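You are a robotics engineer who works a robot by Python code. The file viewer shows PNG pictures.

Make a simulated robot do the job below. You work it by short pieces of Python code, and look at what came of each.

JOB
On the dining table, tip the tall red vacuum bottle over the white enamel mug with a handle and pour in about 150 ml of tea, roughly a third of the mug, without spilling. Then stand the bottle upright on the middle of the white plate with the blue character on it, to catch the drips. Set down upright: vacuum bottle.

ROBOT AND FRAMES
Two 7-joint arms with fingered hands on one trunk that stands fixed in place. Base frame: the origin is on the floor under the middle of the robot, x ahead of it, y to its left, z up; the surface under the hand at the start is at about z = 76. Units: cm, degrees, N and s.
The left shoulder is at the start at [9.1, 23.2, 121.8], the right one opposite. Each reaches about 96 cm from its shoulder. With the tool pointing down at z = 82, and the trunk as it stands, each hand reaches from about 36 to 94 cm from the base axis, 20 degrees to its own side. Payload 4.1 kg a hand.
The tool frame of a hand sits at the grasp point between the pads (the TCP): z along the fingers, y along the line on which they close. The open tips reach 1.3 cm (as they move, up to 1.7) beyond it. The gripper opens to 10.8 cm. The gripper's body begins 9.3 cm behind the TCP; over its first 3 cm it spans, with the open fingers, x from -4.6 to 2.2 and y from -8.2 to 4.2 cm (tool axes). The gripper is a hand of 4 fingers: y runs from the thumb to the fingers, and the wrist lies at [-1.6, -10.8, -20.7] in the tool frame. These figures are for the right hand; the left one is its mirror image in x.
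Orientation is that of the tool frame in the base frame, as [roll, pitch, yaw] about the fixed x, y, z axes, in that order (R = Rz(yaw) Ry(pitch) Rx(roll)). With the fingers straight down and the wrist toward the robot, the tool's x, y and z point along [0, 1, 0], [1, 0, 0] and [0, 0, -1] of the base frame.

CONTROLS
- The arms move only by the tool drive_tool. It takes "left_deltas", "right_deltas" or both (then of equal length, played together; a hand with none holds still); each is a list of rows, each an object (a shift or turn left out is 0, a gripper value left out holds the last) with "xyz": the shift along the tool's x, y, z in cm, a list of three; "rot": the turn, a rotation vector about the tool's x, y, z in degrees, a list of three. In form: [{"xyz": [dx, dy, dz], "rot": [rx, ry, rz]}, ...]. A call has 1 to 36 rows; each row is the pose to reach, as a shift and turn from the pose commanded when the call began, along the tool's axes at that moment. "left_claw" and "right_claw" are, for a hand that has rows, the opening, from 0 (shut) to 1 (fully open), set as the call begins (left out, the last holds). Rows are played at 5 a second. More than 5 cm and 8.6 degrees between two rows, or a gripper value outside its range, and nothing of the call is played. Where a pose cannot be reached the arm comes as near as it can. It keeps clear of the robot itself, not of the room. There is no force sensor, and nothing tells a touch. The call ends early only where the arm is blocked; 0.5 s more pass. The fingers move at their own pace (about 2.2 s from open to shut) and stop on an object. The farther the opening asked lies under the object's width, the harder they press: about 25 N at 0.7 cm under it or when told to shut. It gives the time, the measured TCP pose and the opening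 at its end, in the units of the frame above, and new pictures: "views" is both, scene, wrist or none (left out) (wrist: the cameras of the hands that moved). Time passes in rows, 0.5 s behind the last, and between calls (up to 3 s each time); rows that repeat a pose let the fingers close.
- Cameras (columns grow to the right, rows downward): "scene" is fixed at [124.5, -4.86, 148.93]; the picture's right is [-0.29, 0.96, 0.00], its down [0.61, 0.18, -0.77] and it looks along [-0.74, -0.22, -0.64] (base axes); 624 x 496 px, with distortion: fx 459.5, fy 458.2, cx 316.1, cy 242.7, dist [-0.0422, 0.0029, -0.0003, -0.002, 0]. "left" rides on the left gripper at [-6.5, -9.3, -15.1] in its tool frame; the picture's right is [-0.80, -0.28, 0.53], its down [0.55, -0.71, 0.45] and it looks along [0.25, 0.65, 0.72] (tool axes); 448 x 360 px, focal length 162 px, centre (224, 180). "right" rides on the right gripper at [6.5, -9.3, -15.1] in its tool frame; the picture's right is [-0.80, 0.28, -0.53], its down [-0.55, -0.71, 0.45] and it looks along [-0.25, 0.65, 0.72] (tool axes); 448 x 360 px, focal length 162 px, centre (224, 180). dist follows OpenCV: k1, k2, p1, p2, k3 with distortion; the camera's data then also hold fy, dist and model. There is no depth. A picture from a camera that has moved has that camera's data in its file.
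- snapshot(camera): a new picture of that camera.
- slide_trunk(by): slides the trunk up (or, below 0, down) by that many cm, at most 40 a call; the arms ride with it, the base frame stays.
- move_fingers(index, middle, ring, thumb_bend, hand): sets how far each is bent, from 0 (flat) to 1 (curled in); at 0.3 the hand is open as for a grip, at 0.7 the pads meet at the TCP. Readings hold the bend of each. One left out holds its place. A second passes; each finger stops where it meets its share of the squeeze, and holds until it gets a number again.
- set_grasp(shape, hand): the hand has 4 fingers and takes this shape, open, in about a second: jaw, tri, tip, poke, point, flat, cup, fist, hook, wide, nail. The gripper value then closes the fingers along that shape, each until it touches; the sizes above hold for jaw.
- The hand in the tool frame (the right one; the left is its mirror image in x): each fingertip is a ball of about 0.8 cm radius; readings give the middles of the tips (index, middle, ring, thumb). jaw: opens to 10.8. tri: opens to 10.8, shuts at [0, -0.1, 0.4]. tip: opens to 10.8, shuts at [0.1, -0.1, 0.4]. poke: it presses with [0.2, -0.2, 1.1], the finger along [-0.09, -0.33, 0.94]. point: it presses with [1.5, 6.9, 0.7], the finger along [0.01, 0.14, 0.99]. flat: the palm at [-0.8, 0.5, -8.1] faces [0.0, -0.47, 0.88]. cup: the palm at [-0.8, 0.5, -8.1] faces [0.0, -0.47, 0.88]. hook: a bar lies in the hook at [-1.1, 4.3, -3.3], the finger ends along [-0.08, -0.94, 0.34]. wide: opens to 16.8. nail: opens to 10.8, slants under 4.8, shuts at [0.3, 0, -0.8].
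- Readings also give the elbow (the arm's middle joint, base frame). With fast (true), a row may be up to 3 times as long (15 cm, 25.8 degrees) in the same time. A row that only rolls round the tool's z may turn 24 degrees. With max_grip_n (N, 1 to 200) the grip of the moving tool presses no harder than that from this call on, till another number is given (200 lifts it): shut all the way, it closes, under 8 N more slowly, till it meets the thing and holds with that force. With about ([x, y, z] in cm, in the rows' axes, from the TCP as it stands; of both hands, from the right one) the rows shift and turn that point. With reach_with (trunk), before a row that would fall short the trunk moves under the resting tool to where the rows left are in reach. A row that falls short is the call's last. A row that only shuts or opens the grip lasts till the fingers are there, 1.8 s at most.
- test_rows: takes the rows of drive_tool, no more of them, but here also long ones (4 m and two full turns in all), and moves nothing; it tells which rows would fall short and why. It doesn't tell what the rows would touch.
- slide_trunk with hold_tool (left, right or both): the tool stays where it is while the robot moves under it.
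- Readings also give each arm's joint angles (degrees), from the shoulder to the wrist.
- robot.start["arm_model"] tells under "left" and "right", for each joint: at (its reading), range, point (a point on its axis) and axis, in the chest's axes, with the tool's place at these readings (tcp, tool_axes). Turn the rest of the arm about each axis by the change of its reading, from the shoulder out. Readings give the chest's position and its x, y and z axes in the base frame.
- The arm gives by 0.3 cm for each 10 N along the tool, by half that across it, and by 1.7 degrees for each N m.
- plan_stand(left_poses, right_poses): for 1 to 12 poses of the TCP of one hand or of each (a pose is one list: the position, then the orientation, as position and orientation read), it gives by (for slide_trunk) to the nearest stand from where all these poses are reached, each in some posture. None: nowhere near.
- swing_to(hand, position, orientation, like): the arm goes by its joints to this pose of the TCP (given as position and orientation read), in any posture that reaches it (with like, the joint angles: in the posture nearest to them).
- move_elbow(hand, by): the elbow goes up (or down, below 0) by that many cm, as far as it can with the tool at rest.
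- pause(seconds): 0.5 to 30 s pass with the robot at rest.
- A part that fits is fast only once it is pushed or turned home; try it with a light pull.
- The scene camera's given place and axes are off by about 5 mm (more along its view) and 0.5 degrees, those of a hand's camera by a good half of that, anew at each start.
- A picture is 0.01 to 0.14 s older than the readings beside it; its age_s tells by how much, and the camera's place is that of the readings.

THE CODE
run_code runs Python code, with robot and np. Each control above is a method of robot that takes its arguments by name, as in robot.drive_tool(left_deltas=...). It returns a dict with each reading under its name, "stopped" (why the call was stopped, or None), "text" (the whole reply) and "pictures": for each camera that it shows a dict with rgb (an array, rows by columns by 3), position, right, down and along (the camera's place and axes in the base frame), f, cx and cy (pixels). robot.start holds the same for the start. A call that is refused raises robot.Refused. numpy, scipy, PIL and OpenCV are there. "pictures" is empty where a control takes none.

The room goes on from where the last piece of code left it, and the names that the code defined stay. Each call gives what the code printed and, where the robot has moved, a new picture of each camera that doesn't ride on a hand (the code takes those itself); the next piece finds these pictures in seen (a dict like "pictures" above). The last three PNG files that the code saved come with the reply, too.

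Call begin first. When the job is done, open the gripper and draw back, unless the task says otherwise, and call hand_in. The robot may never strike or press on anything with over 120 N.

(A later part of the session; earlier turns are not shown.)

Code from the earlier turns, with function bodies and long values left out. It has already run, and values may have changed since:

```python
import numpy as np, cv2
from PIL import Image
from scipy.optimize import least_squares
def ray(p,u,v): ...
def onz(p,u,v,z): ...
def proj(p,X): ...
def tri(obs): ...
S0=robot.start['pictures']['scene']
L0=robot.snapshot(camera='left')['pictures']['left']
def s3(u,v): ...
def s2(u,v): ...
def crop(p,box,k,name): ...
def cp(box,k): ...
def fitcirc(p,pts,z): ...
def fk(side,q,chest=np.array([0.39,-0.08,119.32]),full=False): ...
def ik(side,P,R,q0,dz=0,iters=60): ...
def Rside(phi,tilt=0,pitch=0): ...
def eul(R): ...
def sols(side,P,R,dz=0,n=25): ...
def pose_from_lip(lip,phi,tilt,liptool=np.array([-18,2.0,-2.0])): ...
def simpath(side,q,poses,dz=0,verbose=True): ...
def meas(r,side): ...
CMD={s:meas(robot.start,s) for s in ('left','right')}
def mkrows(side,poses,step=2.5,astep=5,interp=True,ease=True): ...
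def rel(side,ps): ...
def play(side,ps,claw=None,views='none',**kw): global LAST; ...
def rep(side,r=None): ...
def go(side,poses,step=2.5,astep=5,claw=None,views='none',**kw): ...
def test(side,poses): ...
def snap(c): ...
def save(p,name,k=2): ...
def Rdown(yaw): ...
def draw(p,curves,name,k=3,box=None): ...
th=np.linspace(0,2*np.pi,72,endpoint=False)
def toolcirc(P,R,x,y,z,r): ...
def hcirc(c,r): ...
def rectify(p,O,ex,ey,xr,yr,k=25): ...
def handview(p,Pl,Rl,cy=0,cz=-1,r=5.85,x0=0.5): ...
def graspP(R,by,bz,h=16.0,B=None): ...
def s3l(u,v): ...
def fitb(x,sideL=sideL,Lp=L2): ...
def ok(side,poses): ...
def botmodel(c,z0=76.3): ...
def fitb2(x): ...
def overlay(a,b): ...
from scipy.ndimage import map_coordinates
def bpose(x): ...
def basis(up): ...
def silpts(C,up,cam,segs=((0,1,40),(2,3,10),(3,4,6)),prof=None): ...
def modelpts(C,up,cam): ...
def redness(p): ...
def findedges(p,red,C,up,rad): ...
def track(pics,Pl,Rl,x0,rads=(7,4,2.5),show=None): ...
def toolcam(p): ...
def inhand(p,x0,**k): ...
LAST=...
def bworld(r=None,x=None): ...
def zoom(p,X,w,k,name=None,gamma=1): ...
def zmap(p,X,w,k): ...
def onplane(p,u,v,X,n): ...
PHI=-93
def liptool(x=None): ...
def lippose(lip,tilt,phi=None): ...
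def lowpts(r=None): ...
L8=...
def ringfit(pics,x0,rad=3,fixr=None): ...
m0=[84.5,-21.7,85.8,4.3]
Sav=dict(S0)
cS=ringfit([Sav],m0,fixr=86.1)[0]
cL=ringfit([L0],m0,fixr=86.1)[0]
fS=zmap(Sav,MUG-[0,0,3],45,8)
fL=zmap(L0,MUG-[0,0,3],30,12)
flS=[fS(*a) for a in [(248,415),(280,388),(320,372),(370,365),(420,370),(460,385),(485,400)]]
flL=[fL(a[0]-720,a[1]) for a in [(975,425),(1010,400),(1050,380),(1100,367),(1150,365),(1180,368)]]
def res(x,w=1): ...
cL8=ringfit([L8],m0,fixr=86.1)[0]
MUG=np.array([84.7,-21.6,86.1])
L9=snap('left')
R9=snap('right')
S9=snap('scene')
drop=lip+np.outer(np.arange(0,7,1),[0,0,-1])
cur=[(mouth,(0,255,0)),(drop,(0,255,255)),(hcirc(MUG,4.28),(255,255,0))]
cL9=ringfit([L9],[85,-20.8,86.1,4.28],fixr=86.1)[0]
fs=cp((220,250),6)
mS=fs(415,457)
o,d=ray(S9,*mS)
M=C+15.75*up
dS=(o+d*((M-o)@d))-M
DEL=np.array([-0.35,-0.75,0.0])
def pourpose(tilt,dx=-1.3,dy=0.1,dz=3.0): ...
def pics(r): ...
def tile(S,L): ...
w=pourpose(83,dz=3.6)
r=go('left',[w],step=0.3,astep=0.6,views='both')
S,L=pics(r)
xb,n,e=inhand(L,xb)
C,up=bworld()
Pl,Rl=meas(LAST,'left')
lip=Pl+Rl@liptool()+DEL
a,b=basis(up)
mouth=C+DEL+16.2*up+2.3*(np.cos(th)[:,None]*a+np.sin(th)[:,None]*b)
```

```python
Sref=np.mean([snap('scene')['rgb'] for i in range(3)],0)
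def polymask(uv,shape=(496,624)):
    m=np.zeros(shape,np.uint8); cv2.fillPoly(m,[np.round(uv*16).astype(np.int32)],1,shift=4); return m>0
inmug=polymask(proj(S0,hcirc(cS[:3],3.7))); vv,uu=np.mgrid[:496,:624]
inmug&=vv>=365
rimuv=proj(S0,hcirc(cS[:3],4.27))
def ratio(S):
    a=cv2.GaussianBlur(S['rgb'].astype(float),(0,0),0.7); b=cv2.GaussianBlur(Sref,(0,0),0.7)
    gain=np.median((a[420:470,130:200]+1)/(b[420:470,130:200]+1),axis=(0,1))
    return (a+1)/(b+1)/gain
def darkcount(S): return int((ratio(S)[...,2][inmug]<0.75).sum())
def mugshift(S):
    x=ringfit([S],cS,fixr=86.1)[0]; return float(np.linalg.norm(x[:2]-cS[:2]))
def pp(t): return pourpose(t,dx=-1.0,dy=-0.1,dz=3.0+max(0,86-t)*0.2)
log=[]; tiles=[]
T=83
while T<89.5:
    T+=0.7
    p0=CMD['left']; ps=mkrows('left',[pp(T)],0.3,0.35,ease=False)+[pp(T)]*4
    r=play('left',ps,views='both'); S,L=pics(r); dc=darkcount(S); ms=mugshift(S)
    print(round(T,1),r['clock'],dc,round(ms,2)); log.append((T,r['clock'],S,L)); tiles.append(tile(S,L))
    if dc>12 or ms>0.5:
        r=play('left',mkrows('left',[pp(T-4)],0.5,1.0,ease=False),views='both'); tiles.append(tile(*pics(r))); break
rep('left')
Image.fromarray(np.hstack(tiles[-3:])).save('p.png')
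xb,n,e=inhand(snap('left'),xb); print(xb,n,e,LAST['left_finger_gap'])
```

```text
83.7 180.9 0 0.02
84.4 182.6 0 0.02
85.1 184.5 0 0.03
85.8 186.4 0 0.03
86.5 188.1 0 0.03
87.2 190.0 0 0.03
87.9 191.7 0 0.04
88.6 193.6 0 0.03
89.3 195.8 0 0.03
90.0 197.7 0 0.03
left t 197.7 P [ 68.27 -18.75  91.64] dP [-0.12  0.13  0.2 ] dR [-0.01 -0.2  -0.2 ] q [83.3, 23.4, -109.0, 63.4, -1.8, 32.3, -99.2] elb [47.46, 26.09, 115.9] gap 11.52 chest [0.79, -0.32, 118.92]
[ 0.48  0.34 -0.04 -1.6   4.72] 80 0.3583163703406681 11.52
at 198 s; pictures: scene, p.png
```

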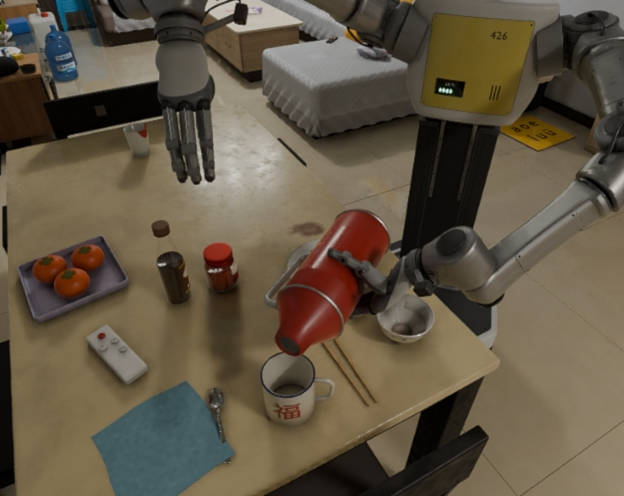

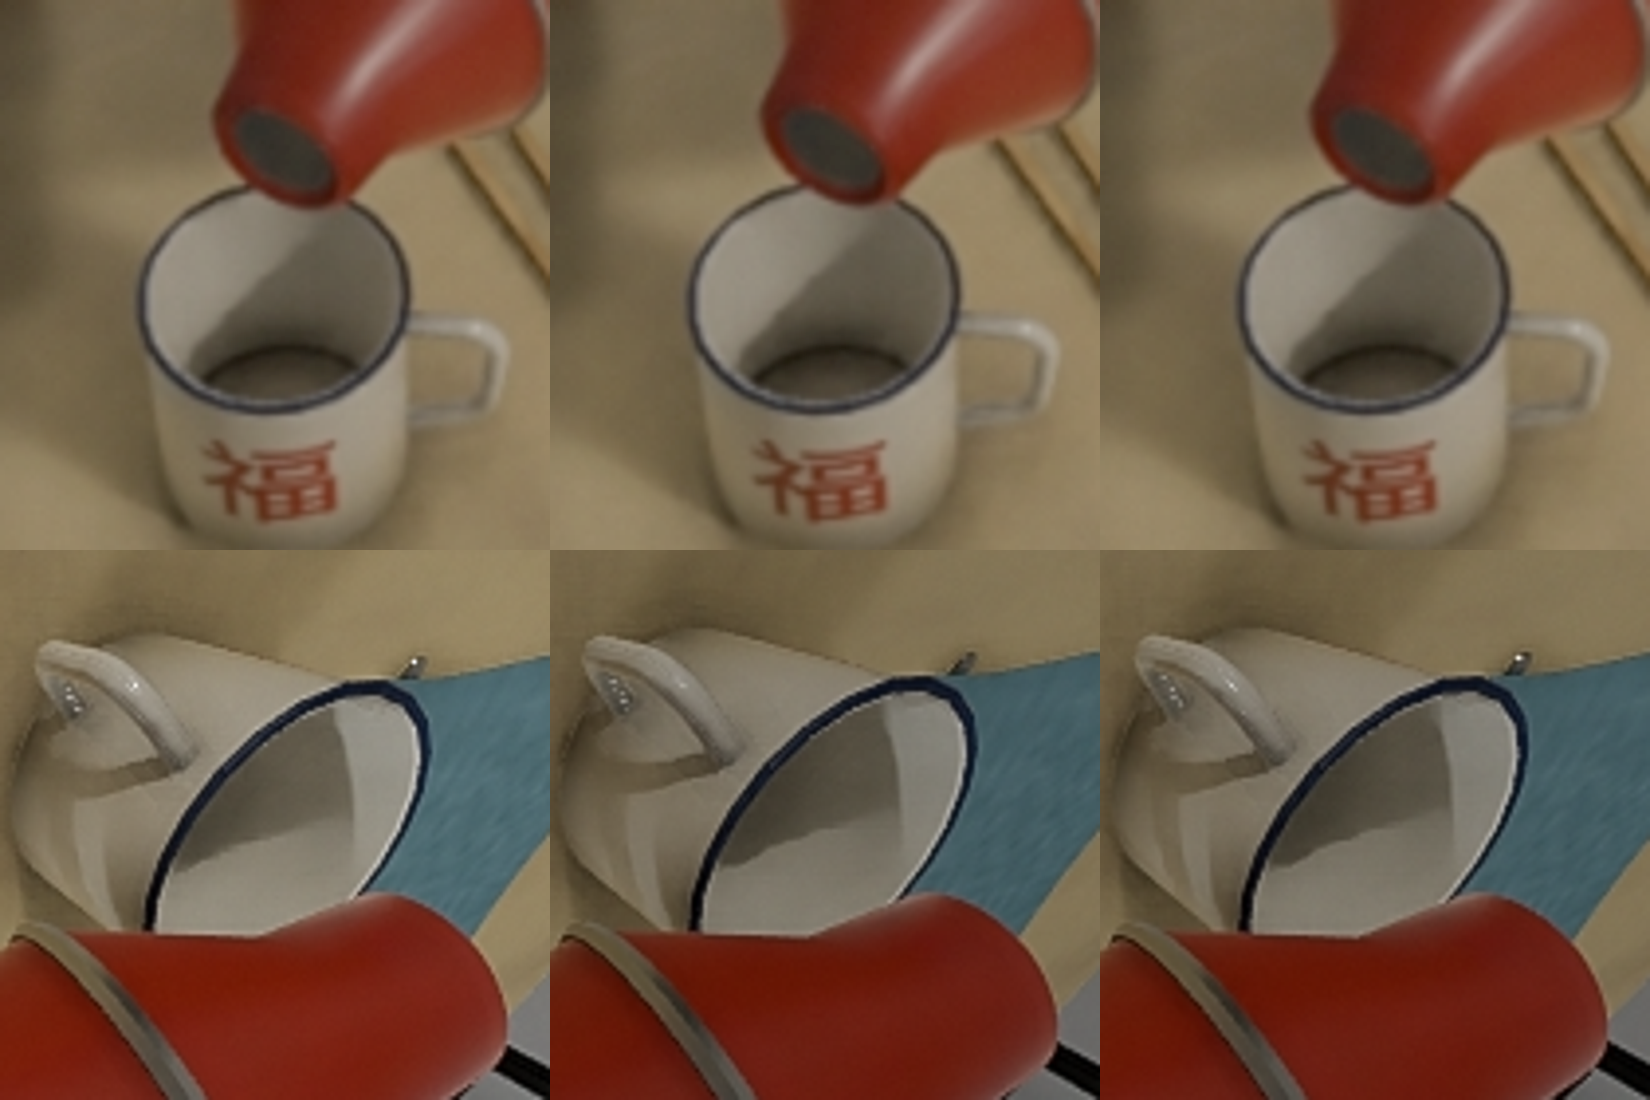

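```python
xb=np.array([0.43,0.34,0.06,-0.71,4.21])
def tipstep(T,hold=4):
    ps=mkrows('left',[pp(T)],0.3,0.35,ease=False)+[pp(T)]*hold
    r=play('left',ps,views='both'); S,L=pics(r); return r,S,L
tiles=[]
while T<95:
    T+=0.6
    r,S,L=tipstep(T); dc=darkcount(S); ms=mugshift(S)
    print(round(T,1),r['clock'],dc,round(ms,2)); log.append((T,r['clock'],S,L)); tiles.append(tile(S,L))
    if dc>12 or ms>0.5:
        r=play('left',mkrows('left',[pp(T-4)],0.5,1.0,ease=False),views='both'); tiles.append(tile(*pics(r))); break
rep('left')
Image.fromarray(np.hstack(tiles[-3:])).save('p.png')
Image.fromarray(overlay(L9,L)).resize((896,720),Image.BICUBIC).save('o.png')
```

```text
90.6 199.8 0 0.03
91.2 201.6 0 0.03
91.8 203.2 0 0.03
92.4 205.3 9 0.03
93.0 207.4 218 0.04
left t 209.0 P [ 68.29 -18.65  91.28] dP [-0.06  0.22  0.12] dR [-0.11 -0.19  0.2 ] q [82.6, 23.6, -108.2, 64.0, -2.8, 31.0, -99.5] elb [46.92, 26.39, 115.31] gap 11.52 chest [0.79, -0.32, 118.92]
at 209 s; pictures: scene, p.png, o.png
```

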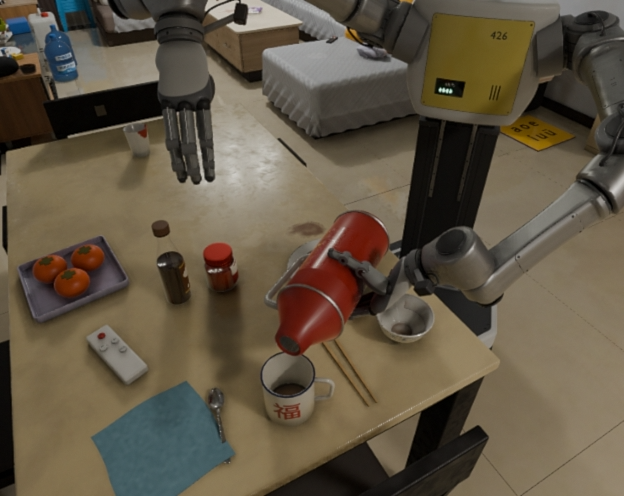

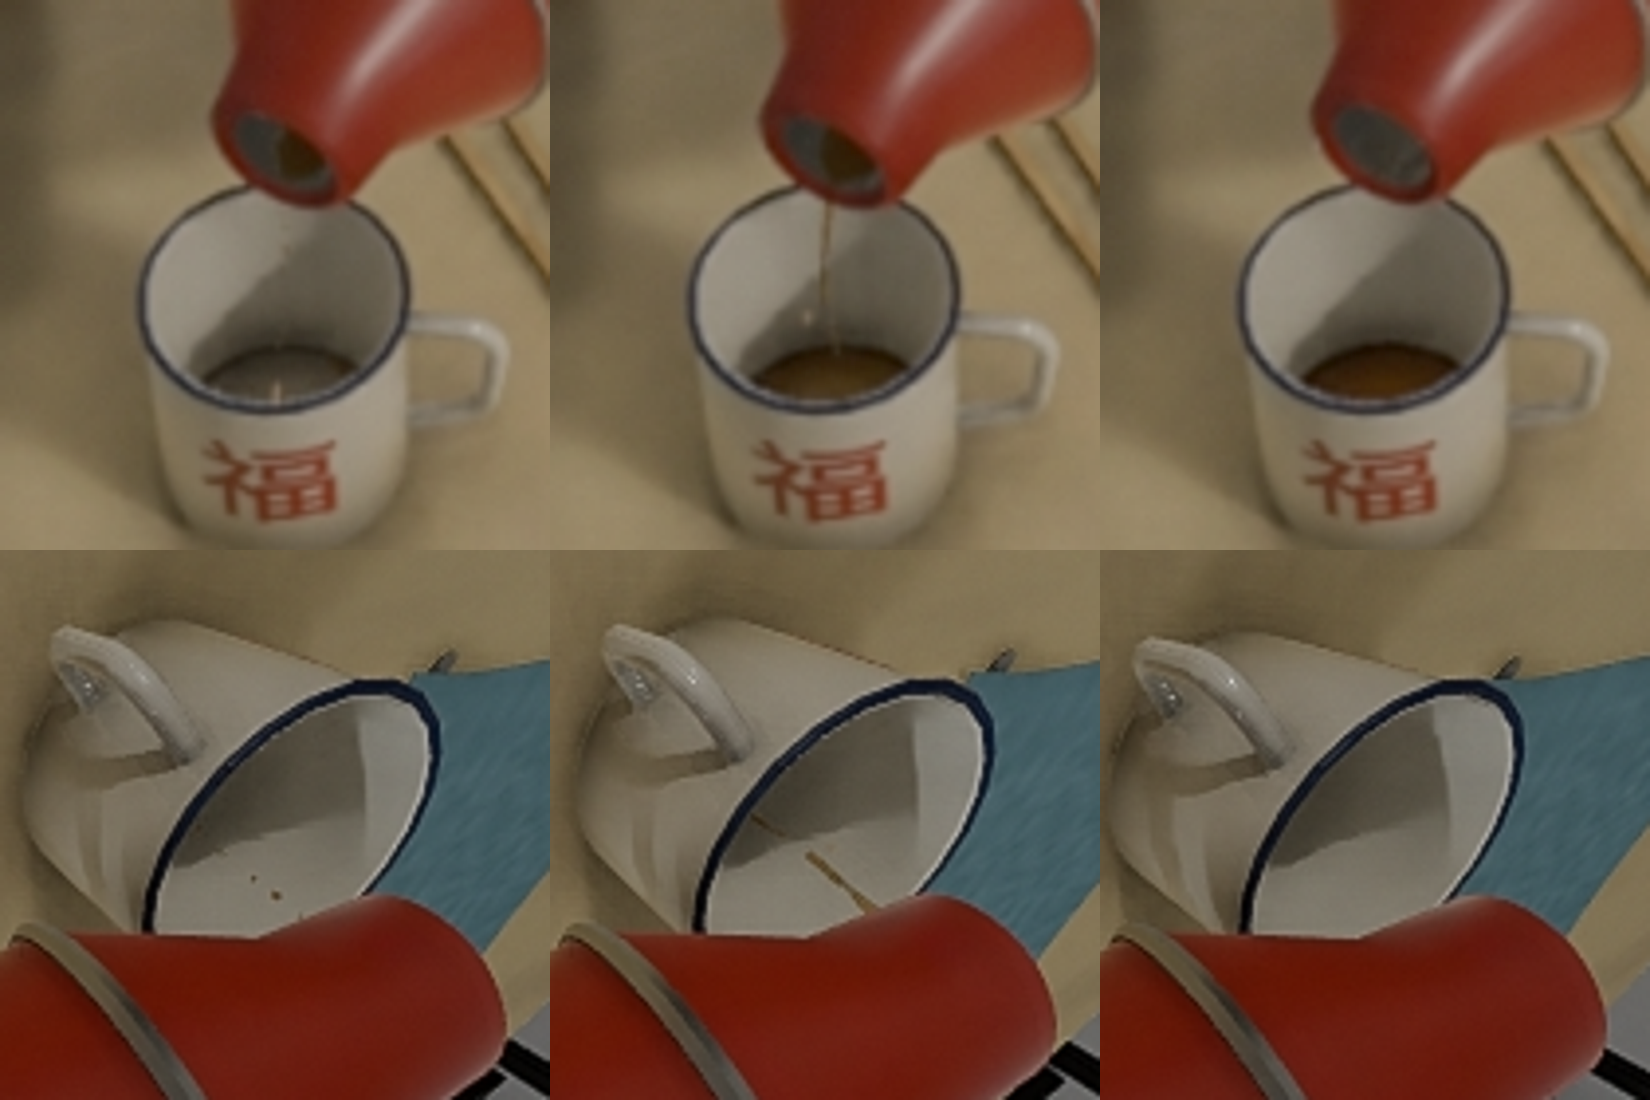

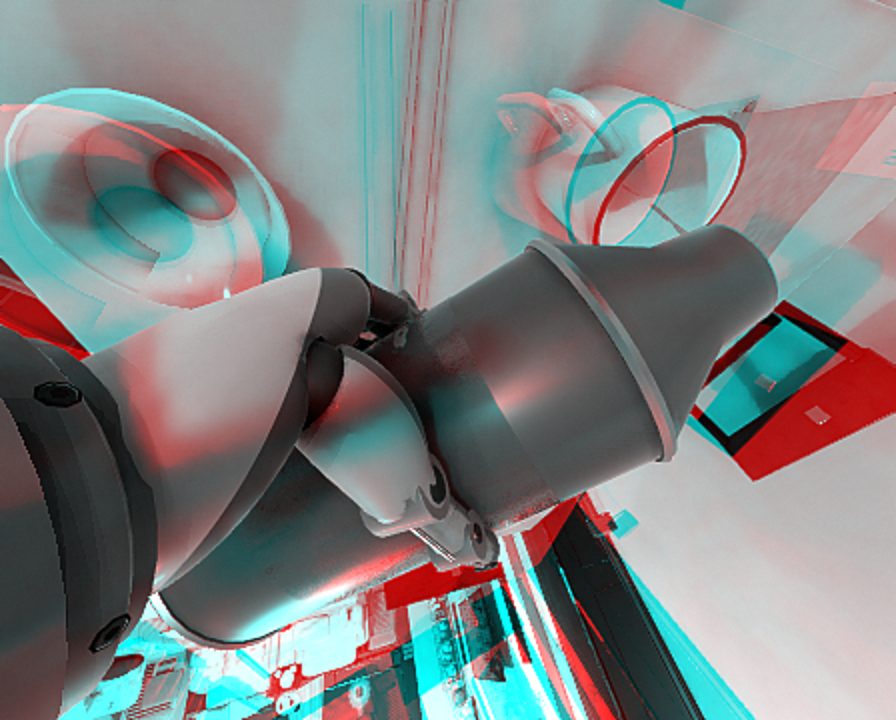

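```python
RIN=4.03; ZF=76.85
far=np.arctan2(cS[1]-S0['position'][1],cS[0]-S0['position'][0])
AZ=far+np.radians(np.linspace(-42,42,29)); ZZ=np.arange(75.8,83.01,0.05)
WUV=proj(S0,np.stack([np.repeat(cS[0]+RIN*np.cos(AZ),len(ZZ)),np.repeat(cS[1]+RIN*np.sin(AZ),len(ZZ)),np.tile(ZZ,len(AZ))],1))
def unwrap(img): return np.stack([map_coordinates(img[...,c].astype(float),WUV.T[::-1],order=1).reshape(len(AZ),len(ZZ)) for c in range(3)],2)
def level(S):
    U=unwrap(S['rgb']); Ur=unwrap(Sref)
    gain=np.median((S['rgb'][420:470,130:200]+1.)/(Sref[420:470,130:200]+1),axis=(0,1))
    q=(U[...,2]/gain[2]+1)/(Ur[...,2]+1); zs=[]
    for row in q:
        lo=np.percentile(row,5); thr=(lo+1)/2
        if lo>0.7: continue
        j=int(np.argmax(np.cumsum(thr-row))); zs.append(ZZ[j])
    if len(zs)<8: return ZF,0.
    z=float(np.median(zs)); return z,np.pi*RIN**2*(z-ZF)
print(level(snap('scene')))
tiles=[]; T=93.0; hist=[]
play('left',mkrows('left',[pp(T)],0.5,0.7,ease=False))
t0=LAST['clock']
while True:
    r,S,L=tipstep(T,hold=1); z,V=level(S); hist.append((r['clock'],V)); log.append((T,r['clock'],S,L)); tiles.append(tile(S,L))
    rate=(hist[-1][1]-hist[-3][1])/(hist[-1][0]-hist[-3][0]) if len(hist)>2 else 0
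    print(round(T,2),r['clock'],round(z,2),round(V),'rate',round(rate,1))
    if V+1.5*rate>100 or r['clock']-t0>30 or T>97.5: break
    if rate<6: T+=0.25
r=play('left',mkrows('left',[pp(T-4)],0.5,1.0,ease=False),views='both'); Tlast=T
LAST=robot.pause(seconds=2); S=snap('scene'); L=snap('left'); print('rest',level(S),mugshift(S))
Image.fromarray(np.hstack([tiles[len(tiles)//2],tiles[-1],tile(S,L)])).save('p.png')
```

```text
(77.34999999999991, 25.51114606383889)
93.0 212.8 77.35 26 rate 0
93.25 213.9 77.35 26 rate 0
93.5 215.1 77.55 36 rate 4.4
93.75 216.3 77.85 51 rate 10.6
93.75 217.4 78.15 66 rate 13.3
93.75 218.7 78.3 74 rate 9.6
93.75 219.8 78.55 87 rate 8.5
93.75 221.0 78.55 87 rate 5.5
94.0 222.2 78.7 94 rate 3.2
94.25 223.5 78.75 97 rate 4.1
rest (79.04999999999981, 112.24904268090098) 0.04176350897943519
at 227 s; pictures: scene, p.png
```

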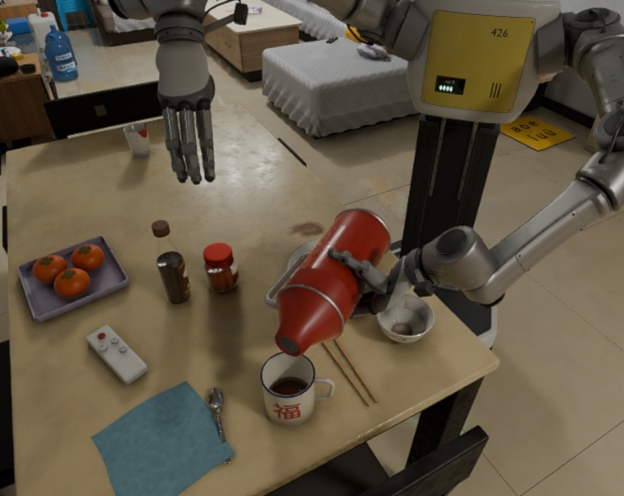

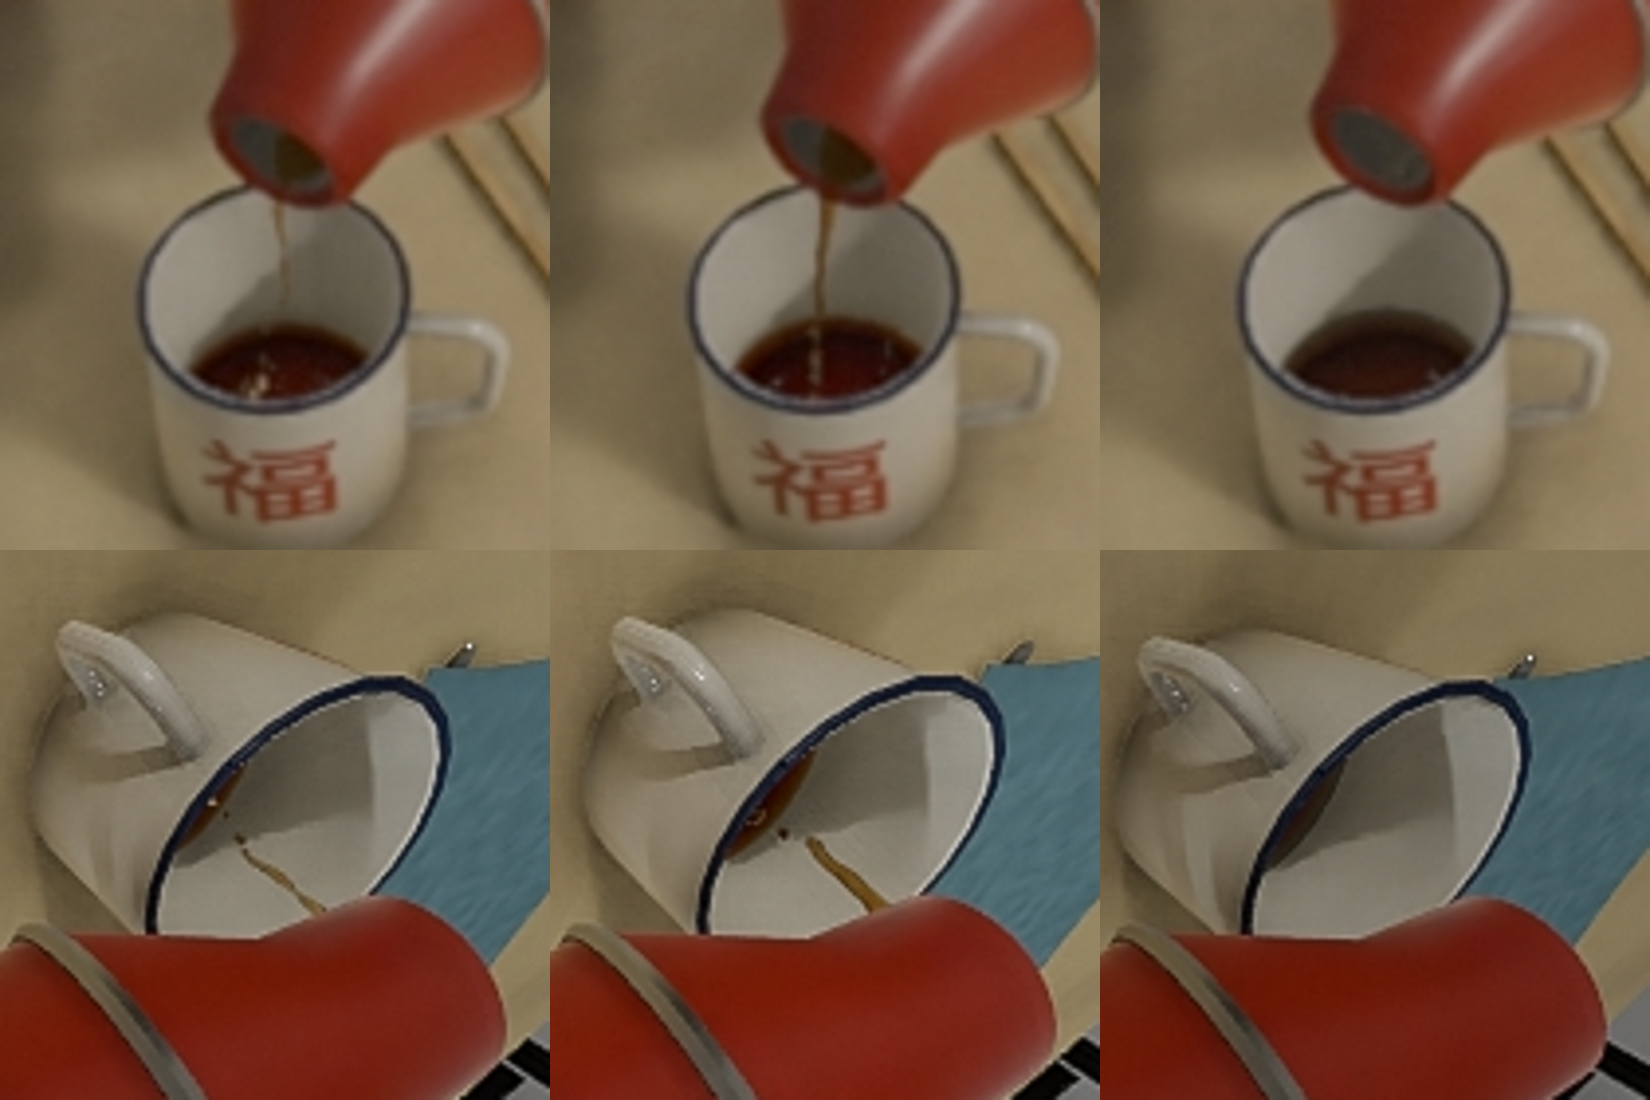

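```python
def avgsnap(c,n=4):
    ps=[snap(c) for i in range(n)]; p=dict(ps[0]); p['rgb']=np.mean([q['rgb'] for q in ps],0).round().astype(np.uint8); return p
LAST=robot.pause(seconds=2)
Sa=avgsnap('scene'); La=avgsnap('left'); print(level(Sa))
cLa=ringfit([La],[84.8,-20.8,86.1,4.28],fixr=86.1)[0]; print(cLa)
film=[l for l in log if abs(l[0]-93.0)<.01][0][2]
def prof(p,c,r=RIN,half=20):
    fa=np.arctan2(c[1]-p['position'][1],c[0]-p['position'][0]); az=fa+np.radians(np.linspace(-half,half,21)); zz=np.arange(75.8,87,0.1)
    uv=proj(p,np.stack([np.repeat(c[0]+r*np.cos(az),len(zz)),np.repeat(c[1]+r*np.sin(az),len(zz)),np.tile(zz,len(az))],1))
    return zz,np.stack([np.median(map_coordinates(p['rgb'][...,k].astype(float),uv.T[::-1],order=1).reshape(len(az),len(zz)),0) for k in range(3)],1)
zz,a=prof(Sa,cS); _,b=prof(La,cLa); _,c=prof(dict(Sa,rgb=Sref),cS); _,d=prof(film,cS)
for i in range(2,48,2): print(round(zz[i],1),a[i].round(),b[i].round(),'empty',c[i].round(),'film',d[i].round())
draw(Sa,[(hcirc([*cS[:2],level(Sa)[0]],RIN),(0,255,0))],'s.png',12,(250,340,330,430))
draw(La,[(hcirc([*cLa[:2],level(Sa)[0]],RIN),(0,255,0)),(hcirc([*cLa[:2],76.5],4.0),(0,255,255))],'l.png',8,(250,30,380,140))
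```

```text
(79.04999999999981, 112.24904268090098)
[ 84.81 -20.47  86.1    4.18]
76.0 [25.  9.  5.] [133. 123. 104.] empty [36. 30. 20.] film [33. 19.  5.]
76.2 [24.  9.  6.] [133. 124. 105.] empty [33. 27. 18.] film [30. 18.  4.]
76.4 [23.  9.  6.] [134. 124. 106.] empty [29. 23. 16.] film [27. 15.  3.]
76.6 [22.  9.  6.] [133. 123. 106.] empty [25. 20. 12.] film [24. 14.  3.]
76.8 [21.  8.  6.] [132. 123. 106.] empty [24. 19. 11.] film [26. 17.  6.]
77.0 [19.  8.  5.] [134. 125. 109.] empty [29. 24. 16.] film [31. 23. 13.]
77.2 [17.  7.  4.] [136. 127. 113.] empty [35. 30. 22.] film [38. 31. 21.]
77.4 [16.  7.  4.] [122. 115. 101.] empty [39. 34. 25.] film [43. 36. 26.]
77.6 [18.  7.  4.] [44. 42. 47.] empty [42. 37. 27.] film [45. 39. 28.]
77.8 [20. 10.  5.] [26. 28. 37.] empty [44. 39. 28.] film [46. 41. 28.]
78.0 [24. 12.  7.] [26. 25. 35.] empty [47. 42. 31.] film [48. 42. 30.]
78.2 [27. 15.  8.] [32. 24. 30.] empty [51. 45. 34.] film [52. 46. 34.]
78.4 [30. 18. 10.] [36. 24. 20.] empty [55. 48. 37.] film [55. 49. 37.]
78.6 [32. 22. 13.] [40. 26. 18.] empty [58. 52. 40.] film [58. 51. 39.]
78.8 [35. 25. 16.] [43. 30. 20.] empty [61. 55. 42.] film [61. 55. 42.]
79.0 [40. 31. 21.] [41. 33. 22.] empty [64. 57. 44.] film [64. 58. 44.]
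79.2 [50. 43. 31.] [46. 40. 29.] empty [67. 60. 47.] film [66. 59. 45.]
79.4 [63. 56. 44.] [71. 66. 54.] empty [69. 62. 49.] film [68. 61. 47.]
79.6 [71. 64. 52.] [75. 69. 57.] empty [71. 63. 50.] film [70. 63. 48.]
79.8 [74. 67. 54.] [75. 70. 56.] empty [72. 64. 51.] film [73. 64. 50.]
80.0 [76. 68. 55.] [77. 71. 58.] empty [74. 66. 52.] film [75. 66. 52.]
80.2 [77. 69. 56.] [81. 75. 62.] empty [75. 68. 54.] film [77. 67. 53.]
80.4 [77. 70. 56.] [84. 78. 64.] empty [76. 69. 55.] film [78. 67. 53.]
at 229 s; pictures: scene, s.png, l.png
```

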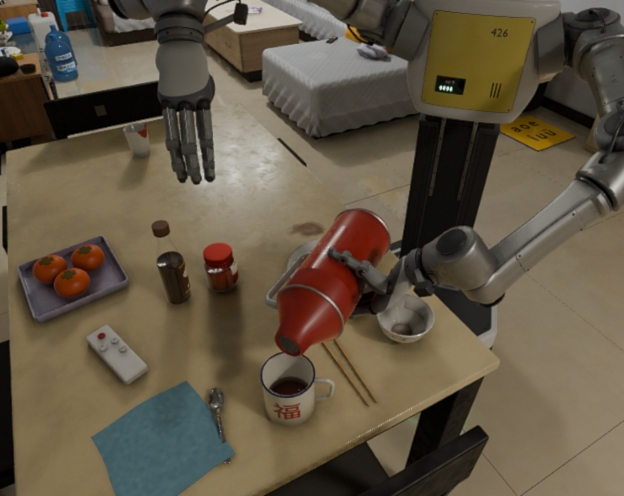

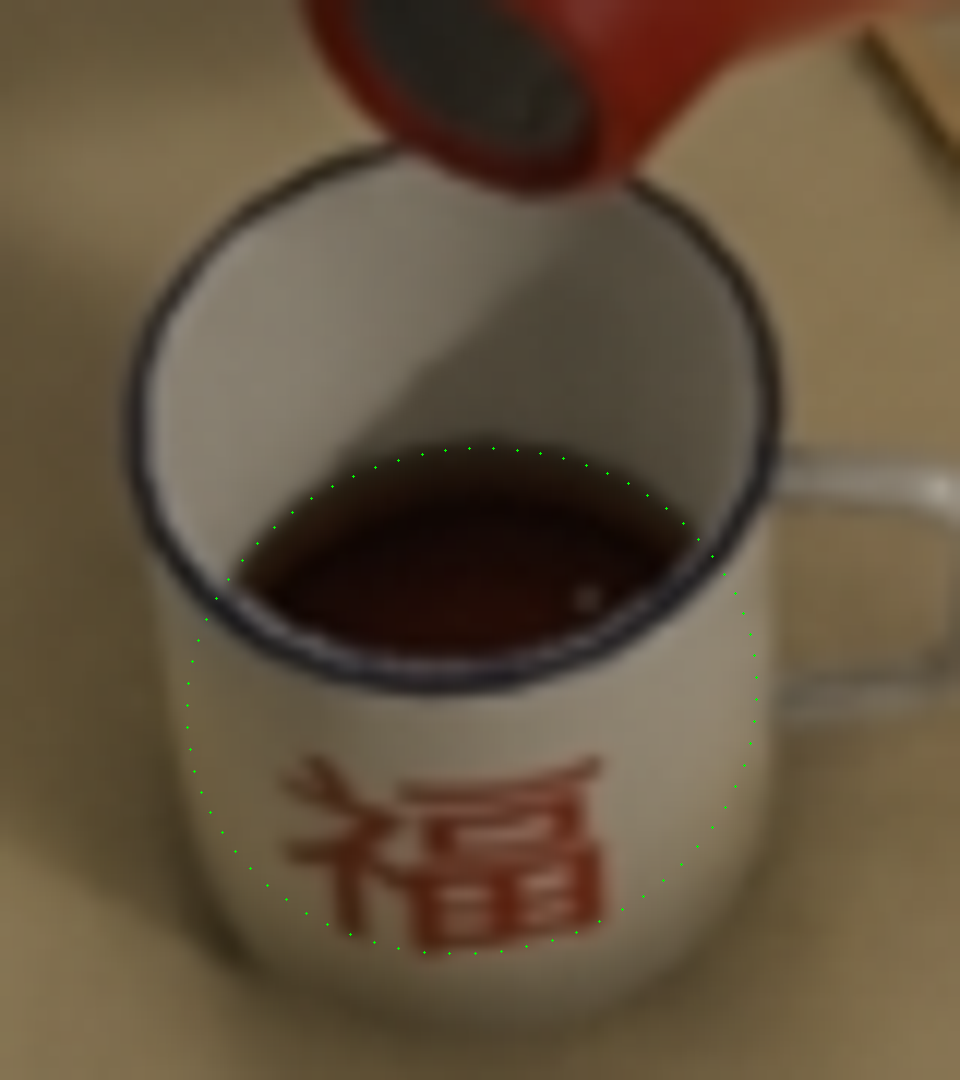

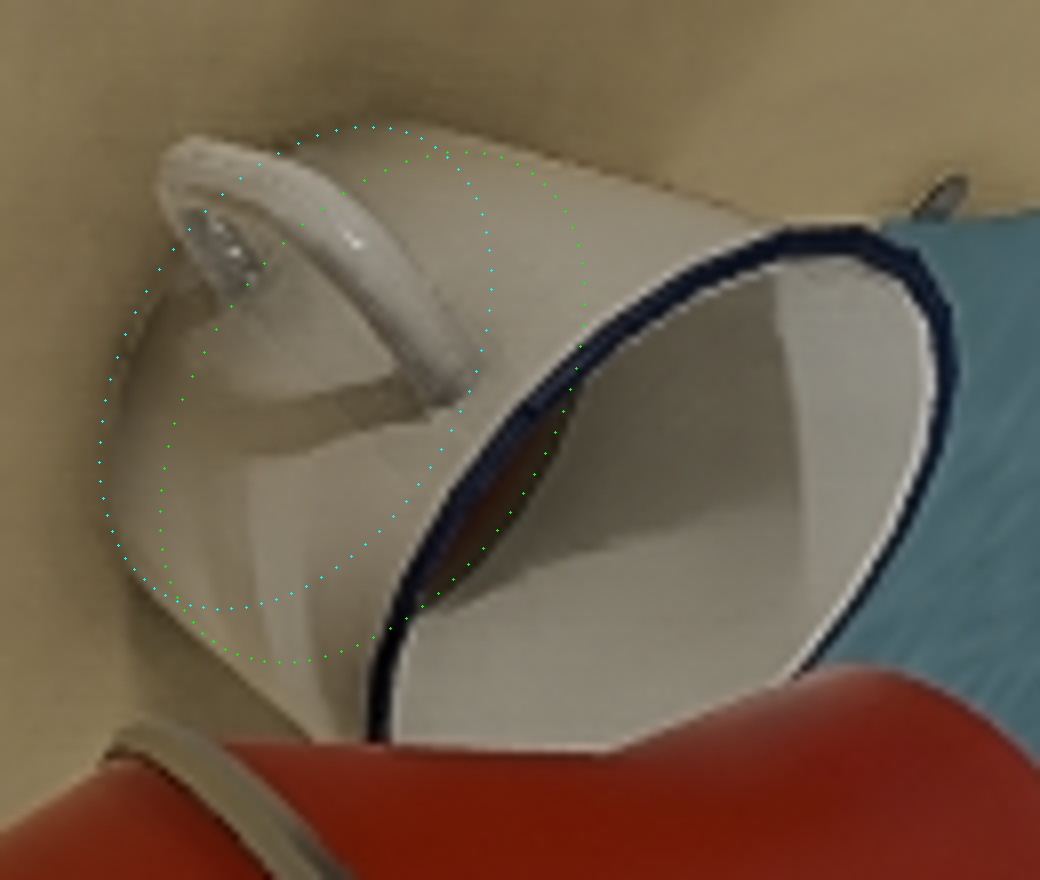

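```python
tiles=[]; T=94.2; hist=[]
play('left',mkrows('left',[pp(T)],0.5,0.7,ease=False))
t0=LAST['clock']
while True:
    r,S,L=tipstep(T,hold=0); z,V=level(S); hist.append((r['clock'],V)); log.append((T,r['clock'],S,L)); tiles.append(tile(S,L))
    rate=(hist[-1][1]-hist[-3][1])/(hist[-1][0]-hist[-3][0]) if len(hist)>2 else 0
    print(round(T,2),r['clock'],round(z,2),round(V),'rate',round(rate,1))
    if V+1.3*max(rate,0)>139 or r['clock']-t0>20 or T>96.5: break
    if rate<4: T+=0.15
r=play('left',mkrows('left',[pp(T-4)],0.5,1.0,ease=False),views='both'); Tlast=T
LAST=robot.pause(seconds=3); Sa=avgsnap('scene'); La=avgsnap('left'); print('rest',level(Sa),mugshift(Sa))
Image.fromarray(np.hstack([tiles[len(tiles)//2],tiles[-1],tile(Sa,La)])).save('p.png')
def edgez(p,c):
    zz,a=prof(p,c); g=np.gradient(a.sum(1)); m=(zz>78.5)&(zz<82); j=np.argmax(np.where(m,g,0)); w=np.clip(g-0.5*g[j],0,None)*(abs(zz-zz[j])<0.5); return (w@zz)/w.sum()
cLa=ringfit([La],[84.8,-20.8,86.1,4.28],fixr=86.1)[0]
print('edge',edgez(Sa,cS),edgez(La,cLa))
```

```text
94.2 231.8 79.25 122 rate 0
94.35 233.0 79.35 128 rate 0
94.5 234.0 79.5 135 rate 5.8
rest (79.49999999999979, 135.2090741383586) 0.048991536559741755
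edge 79.82776014262808 79.73402815700744
at 239 s; pictures: scene, p.png
```

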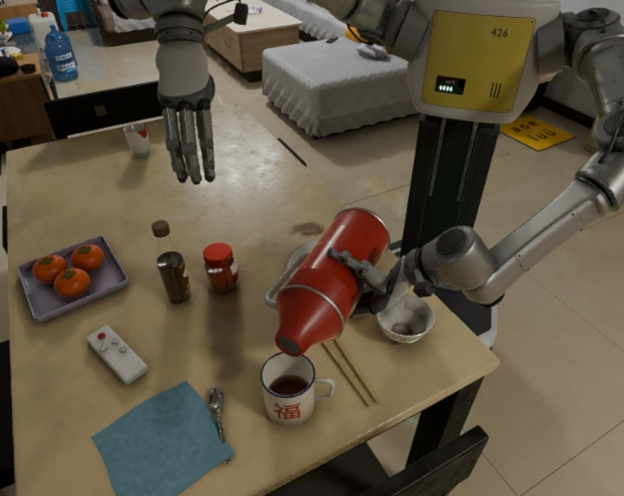

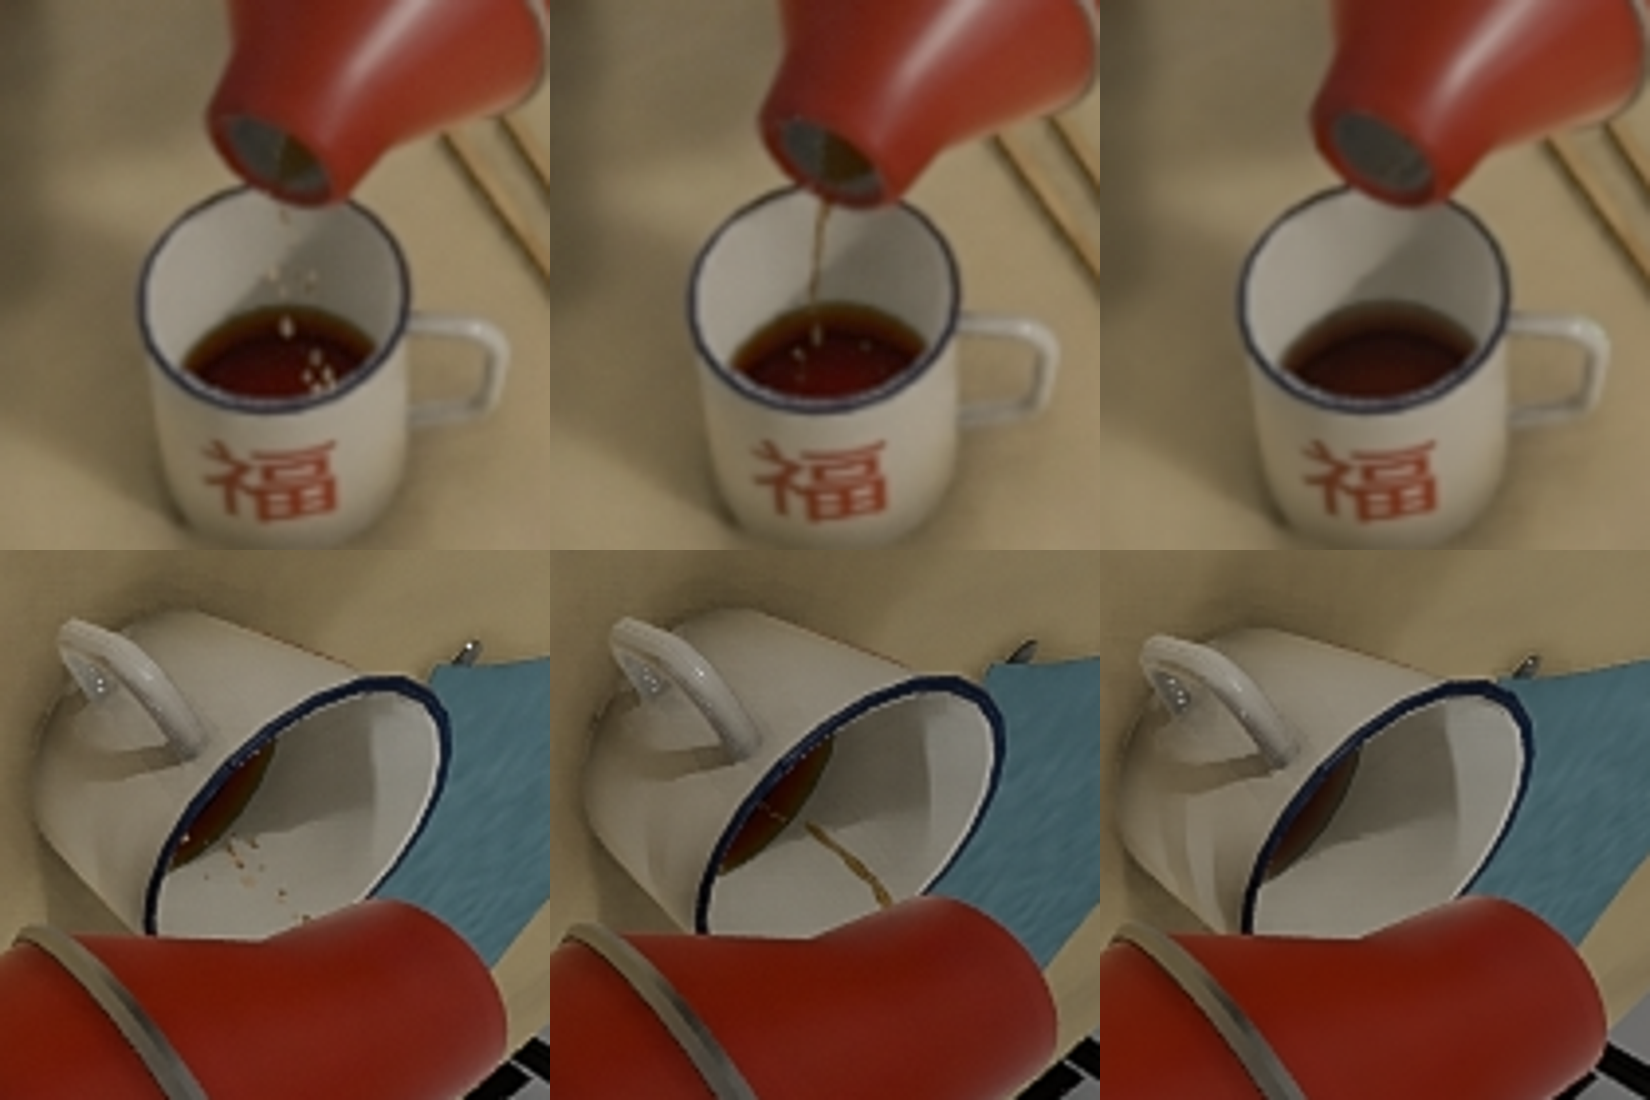

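```python
T=94.55
r=play('left',mkrows('left',[pp(T)],0.5,0.7,ease=False)+[pp(T)]*2,views='both'); t1=tile(*pics(r))
r=play('left',mkrows('left',[pp(T-4)],0.5,1.0,ease=False))
LAST=robot.pause(seconds=3); Sa=avgsnap('scene'); La=avgsnap('left'); print('rest',level(Sa),mugshift(Sa))
cLa=ringfit([La],[84.8,-20.8,86.1,4.28],fixr=86.1)[0]
e1,e2=edgez(Sa,cS),edgez(La,cLa); print('edge',e1,e2,np.pi*RIN**2*((e1+e2)/2-ZF))
Image.fromarray(np.hstack([t1,tile(Sa,La)])).save('p.png')
print(inhand(La,xb))
```

```text
rest (79.64999999999978, 142.86241795751113) 0.04476135818653478
edge 79.96091742211159 79.8990684118043 157.14829836023367
(array([ 0.47,  0.31,  0.02, -1.47,  4.91]), 73, 0.34283046058494515)
at 246 s; pictures: scene, p.png
```

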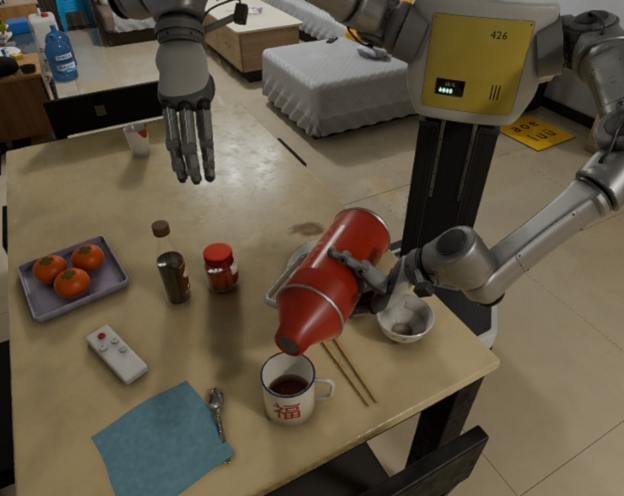

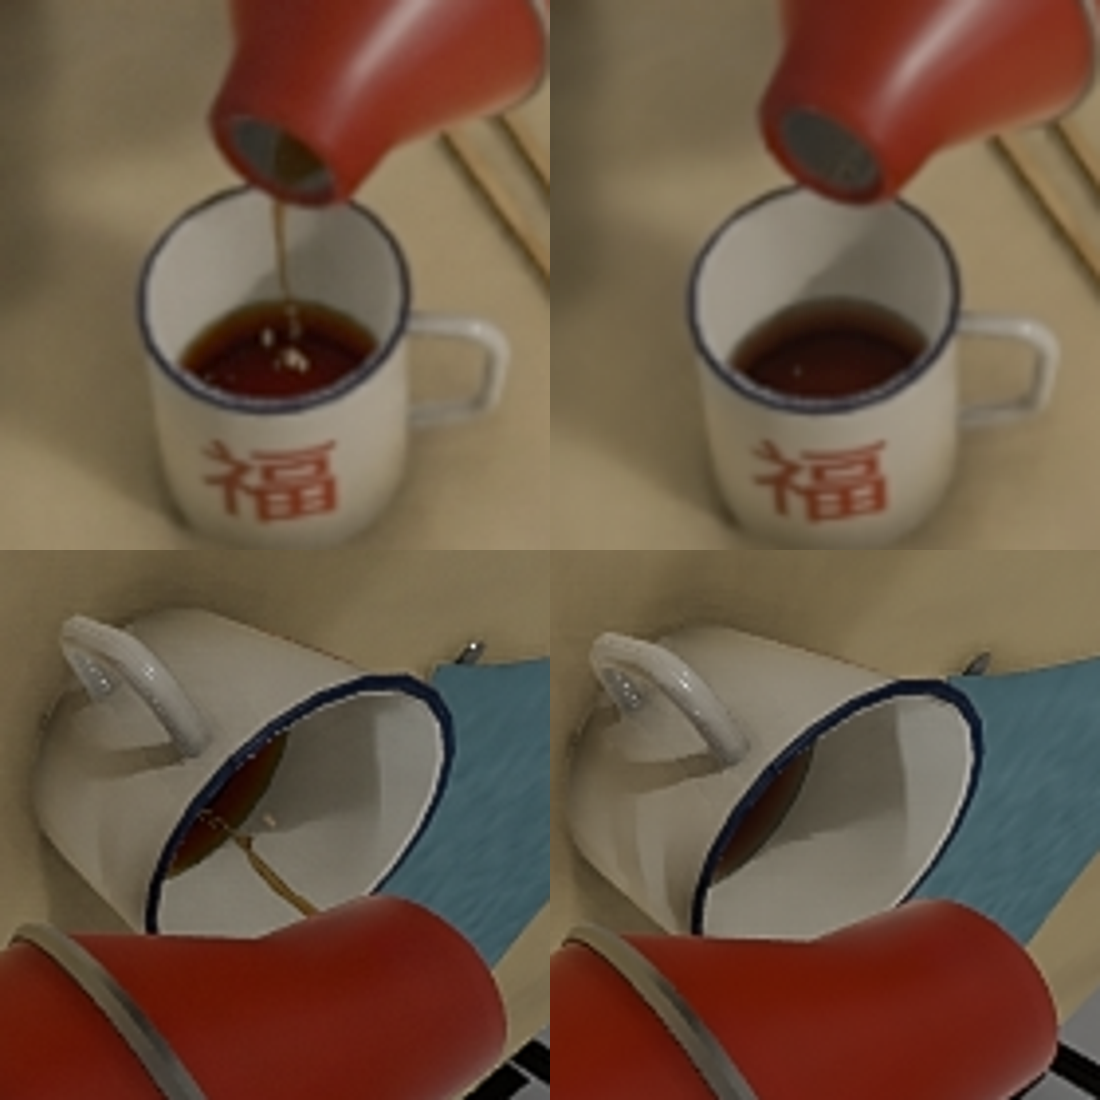

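```python
wp=[pp(84),pourpose(77,dx=-1.2,dz=6.0),(np.array([64.5,-20.5,97.]),Rside(PHI,62)),(np.array([63,-22,99.5]),Rside(PHI,25)),(np.array([63,-24,99.5]),Rside(-97,0))]
assert ok('left',wp)
go('left',wp[:2],step=0.4,astep=1); LAST=robot.pause(seconds=1.5)
for w in wp[2:]:
    go('left',[w],step=0.8,astep=2); print(lowpts())
    xb,n,e=inhand(snap('left'),xb); print(xb,n,e,LAST['left_finger_gap'])
S10=avgsnap('scene'); R10=snap('right'); L10=snap('left'); save(S10,'s.png',3); save(R10,'r.png')
```

```text
left t 250.3 P [ 67.94 -18.43  91.  ] dP [-0.12  0.24  0.16] dR [-0.18  0.21  0.06] q [79.4, 25.8, -104.1, 68.9, -8.4, 20.8, -107.2] elb [46.61, 28.31, 114.21] gap 11.55 chest [0.78, -0.21, 119.01]
left t 255.1 P [ 64.44 -20.31  97.1 ] dP [-0.06  0.19  0.1 ] dR [-0.08  0.2   0.15] q [83.8, 30.3, -102.8, 84.4, -17.6, 2.8, -106.6] elb [46.64, 30.21, 118.01] gap 10.65 chest [0.77, -0.22, 119.01]
('wrist cap', array([60.3,  6.9, 97.8]), 'elbow', array([ 47.2,  30.2, 118. ]))
[ 0.49  0.32  0.08 -1.21  5.53] 77 0.35595405030811533 10.65
left t 261.2 P [ 62.9  -21.82  99.57] dP [-0.1   0.18  0.07] dR [0.13 0.09 0.07] q [74.2, 28.6, -94.8, 87.9, -39.3, -20.4, -125.7] elb [45.54, 31.1, 112.39] gap 10.62 chest [0.74, -0.15, 119.69]
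('wrist cap', array([57.2,  4.6, 94.6]), 'elbow', array([ 46.1,  31. , 112.4]))
[ 0.58  0.3   0.07 -0.99  5.85] 89 0.30681488919391403 10.62
left t 266.3 P [ 62.95 -23.82  99.58] dP [-0.05  0.18  0.08] dR [-0.19 -0.23 -0.  ] q [61.9, 22.2, -74.8, 75.1, -91.5, -13.2, -111.4] elb [43.09, 28.71, 104.11] gap 10.69 chest [0.55, -0.18, 119.41]
('wrist cap', array([62.9,  3.1, 94.6]), 'elbow', array([ 43.3,  29.1, 104.1]))
[ 0.58  0.24  0.1  -0.74  6.  ] 77 0.32355875237660453 10.69
at 266 s; pictures: scene, s.png, r.png
```

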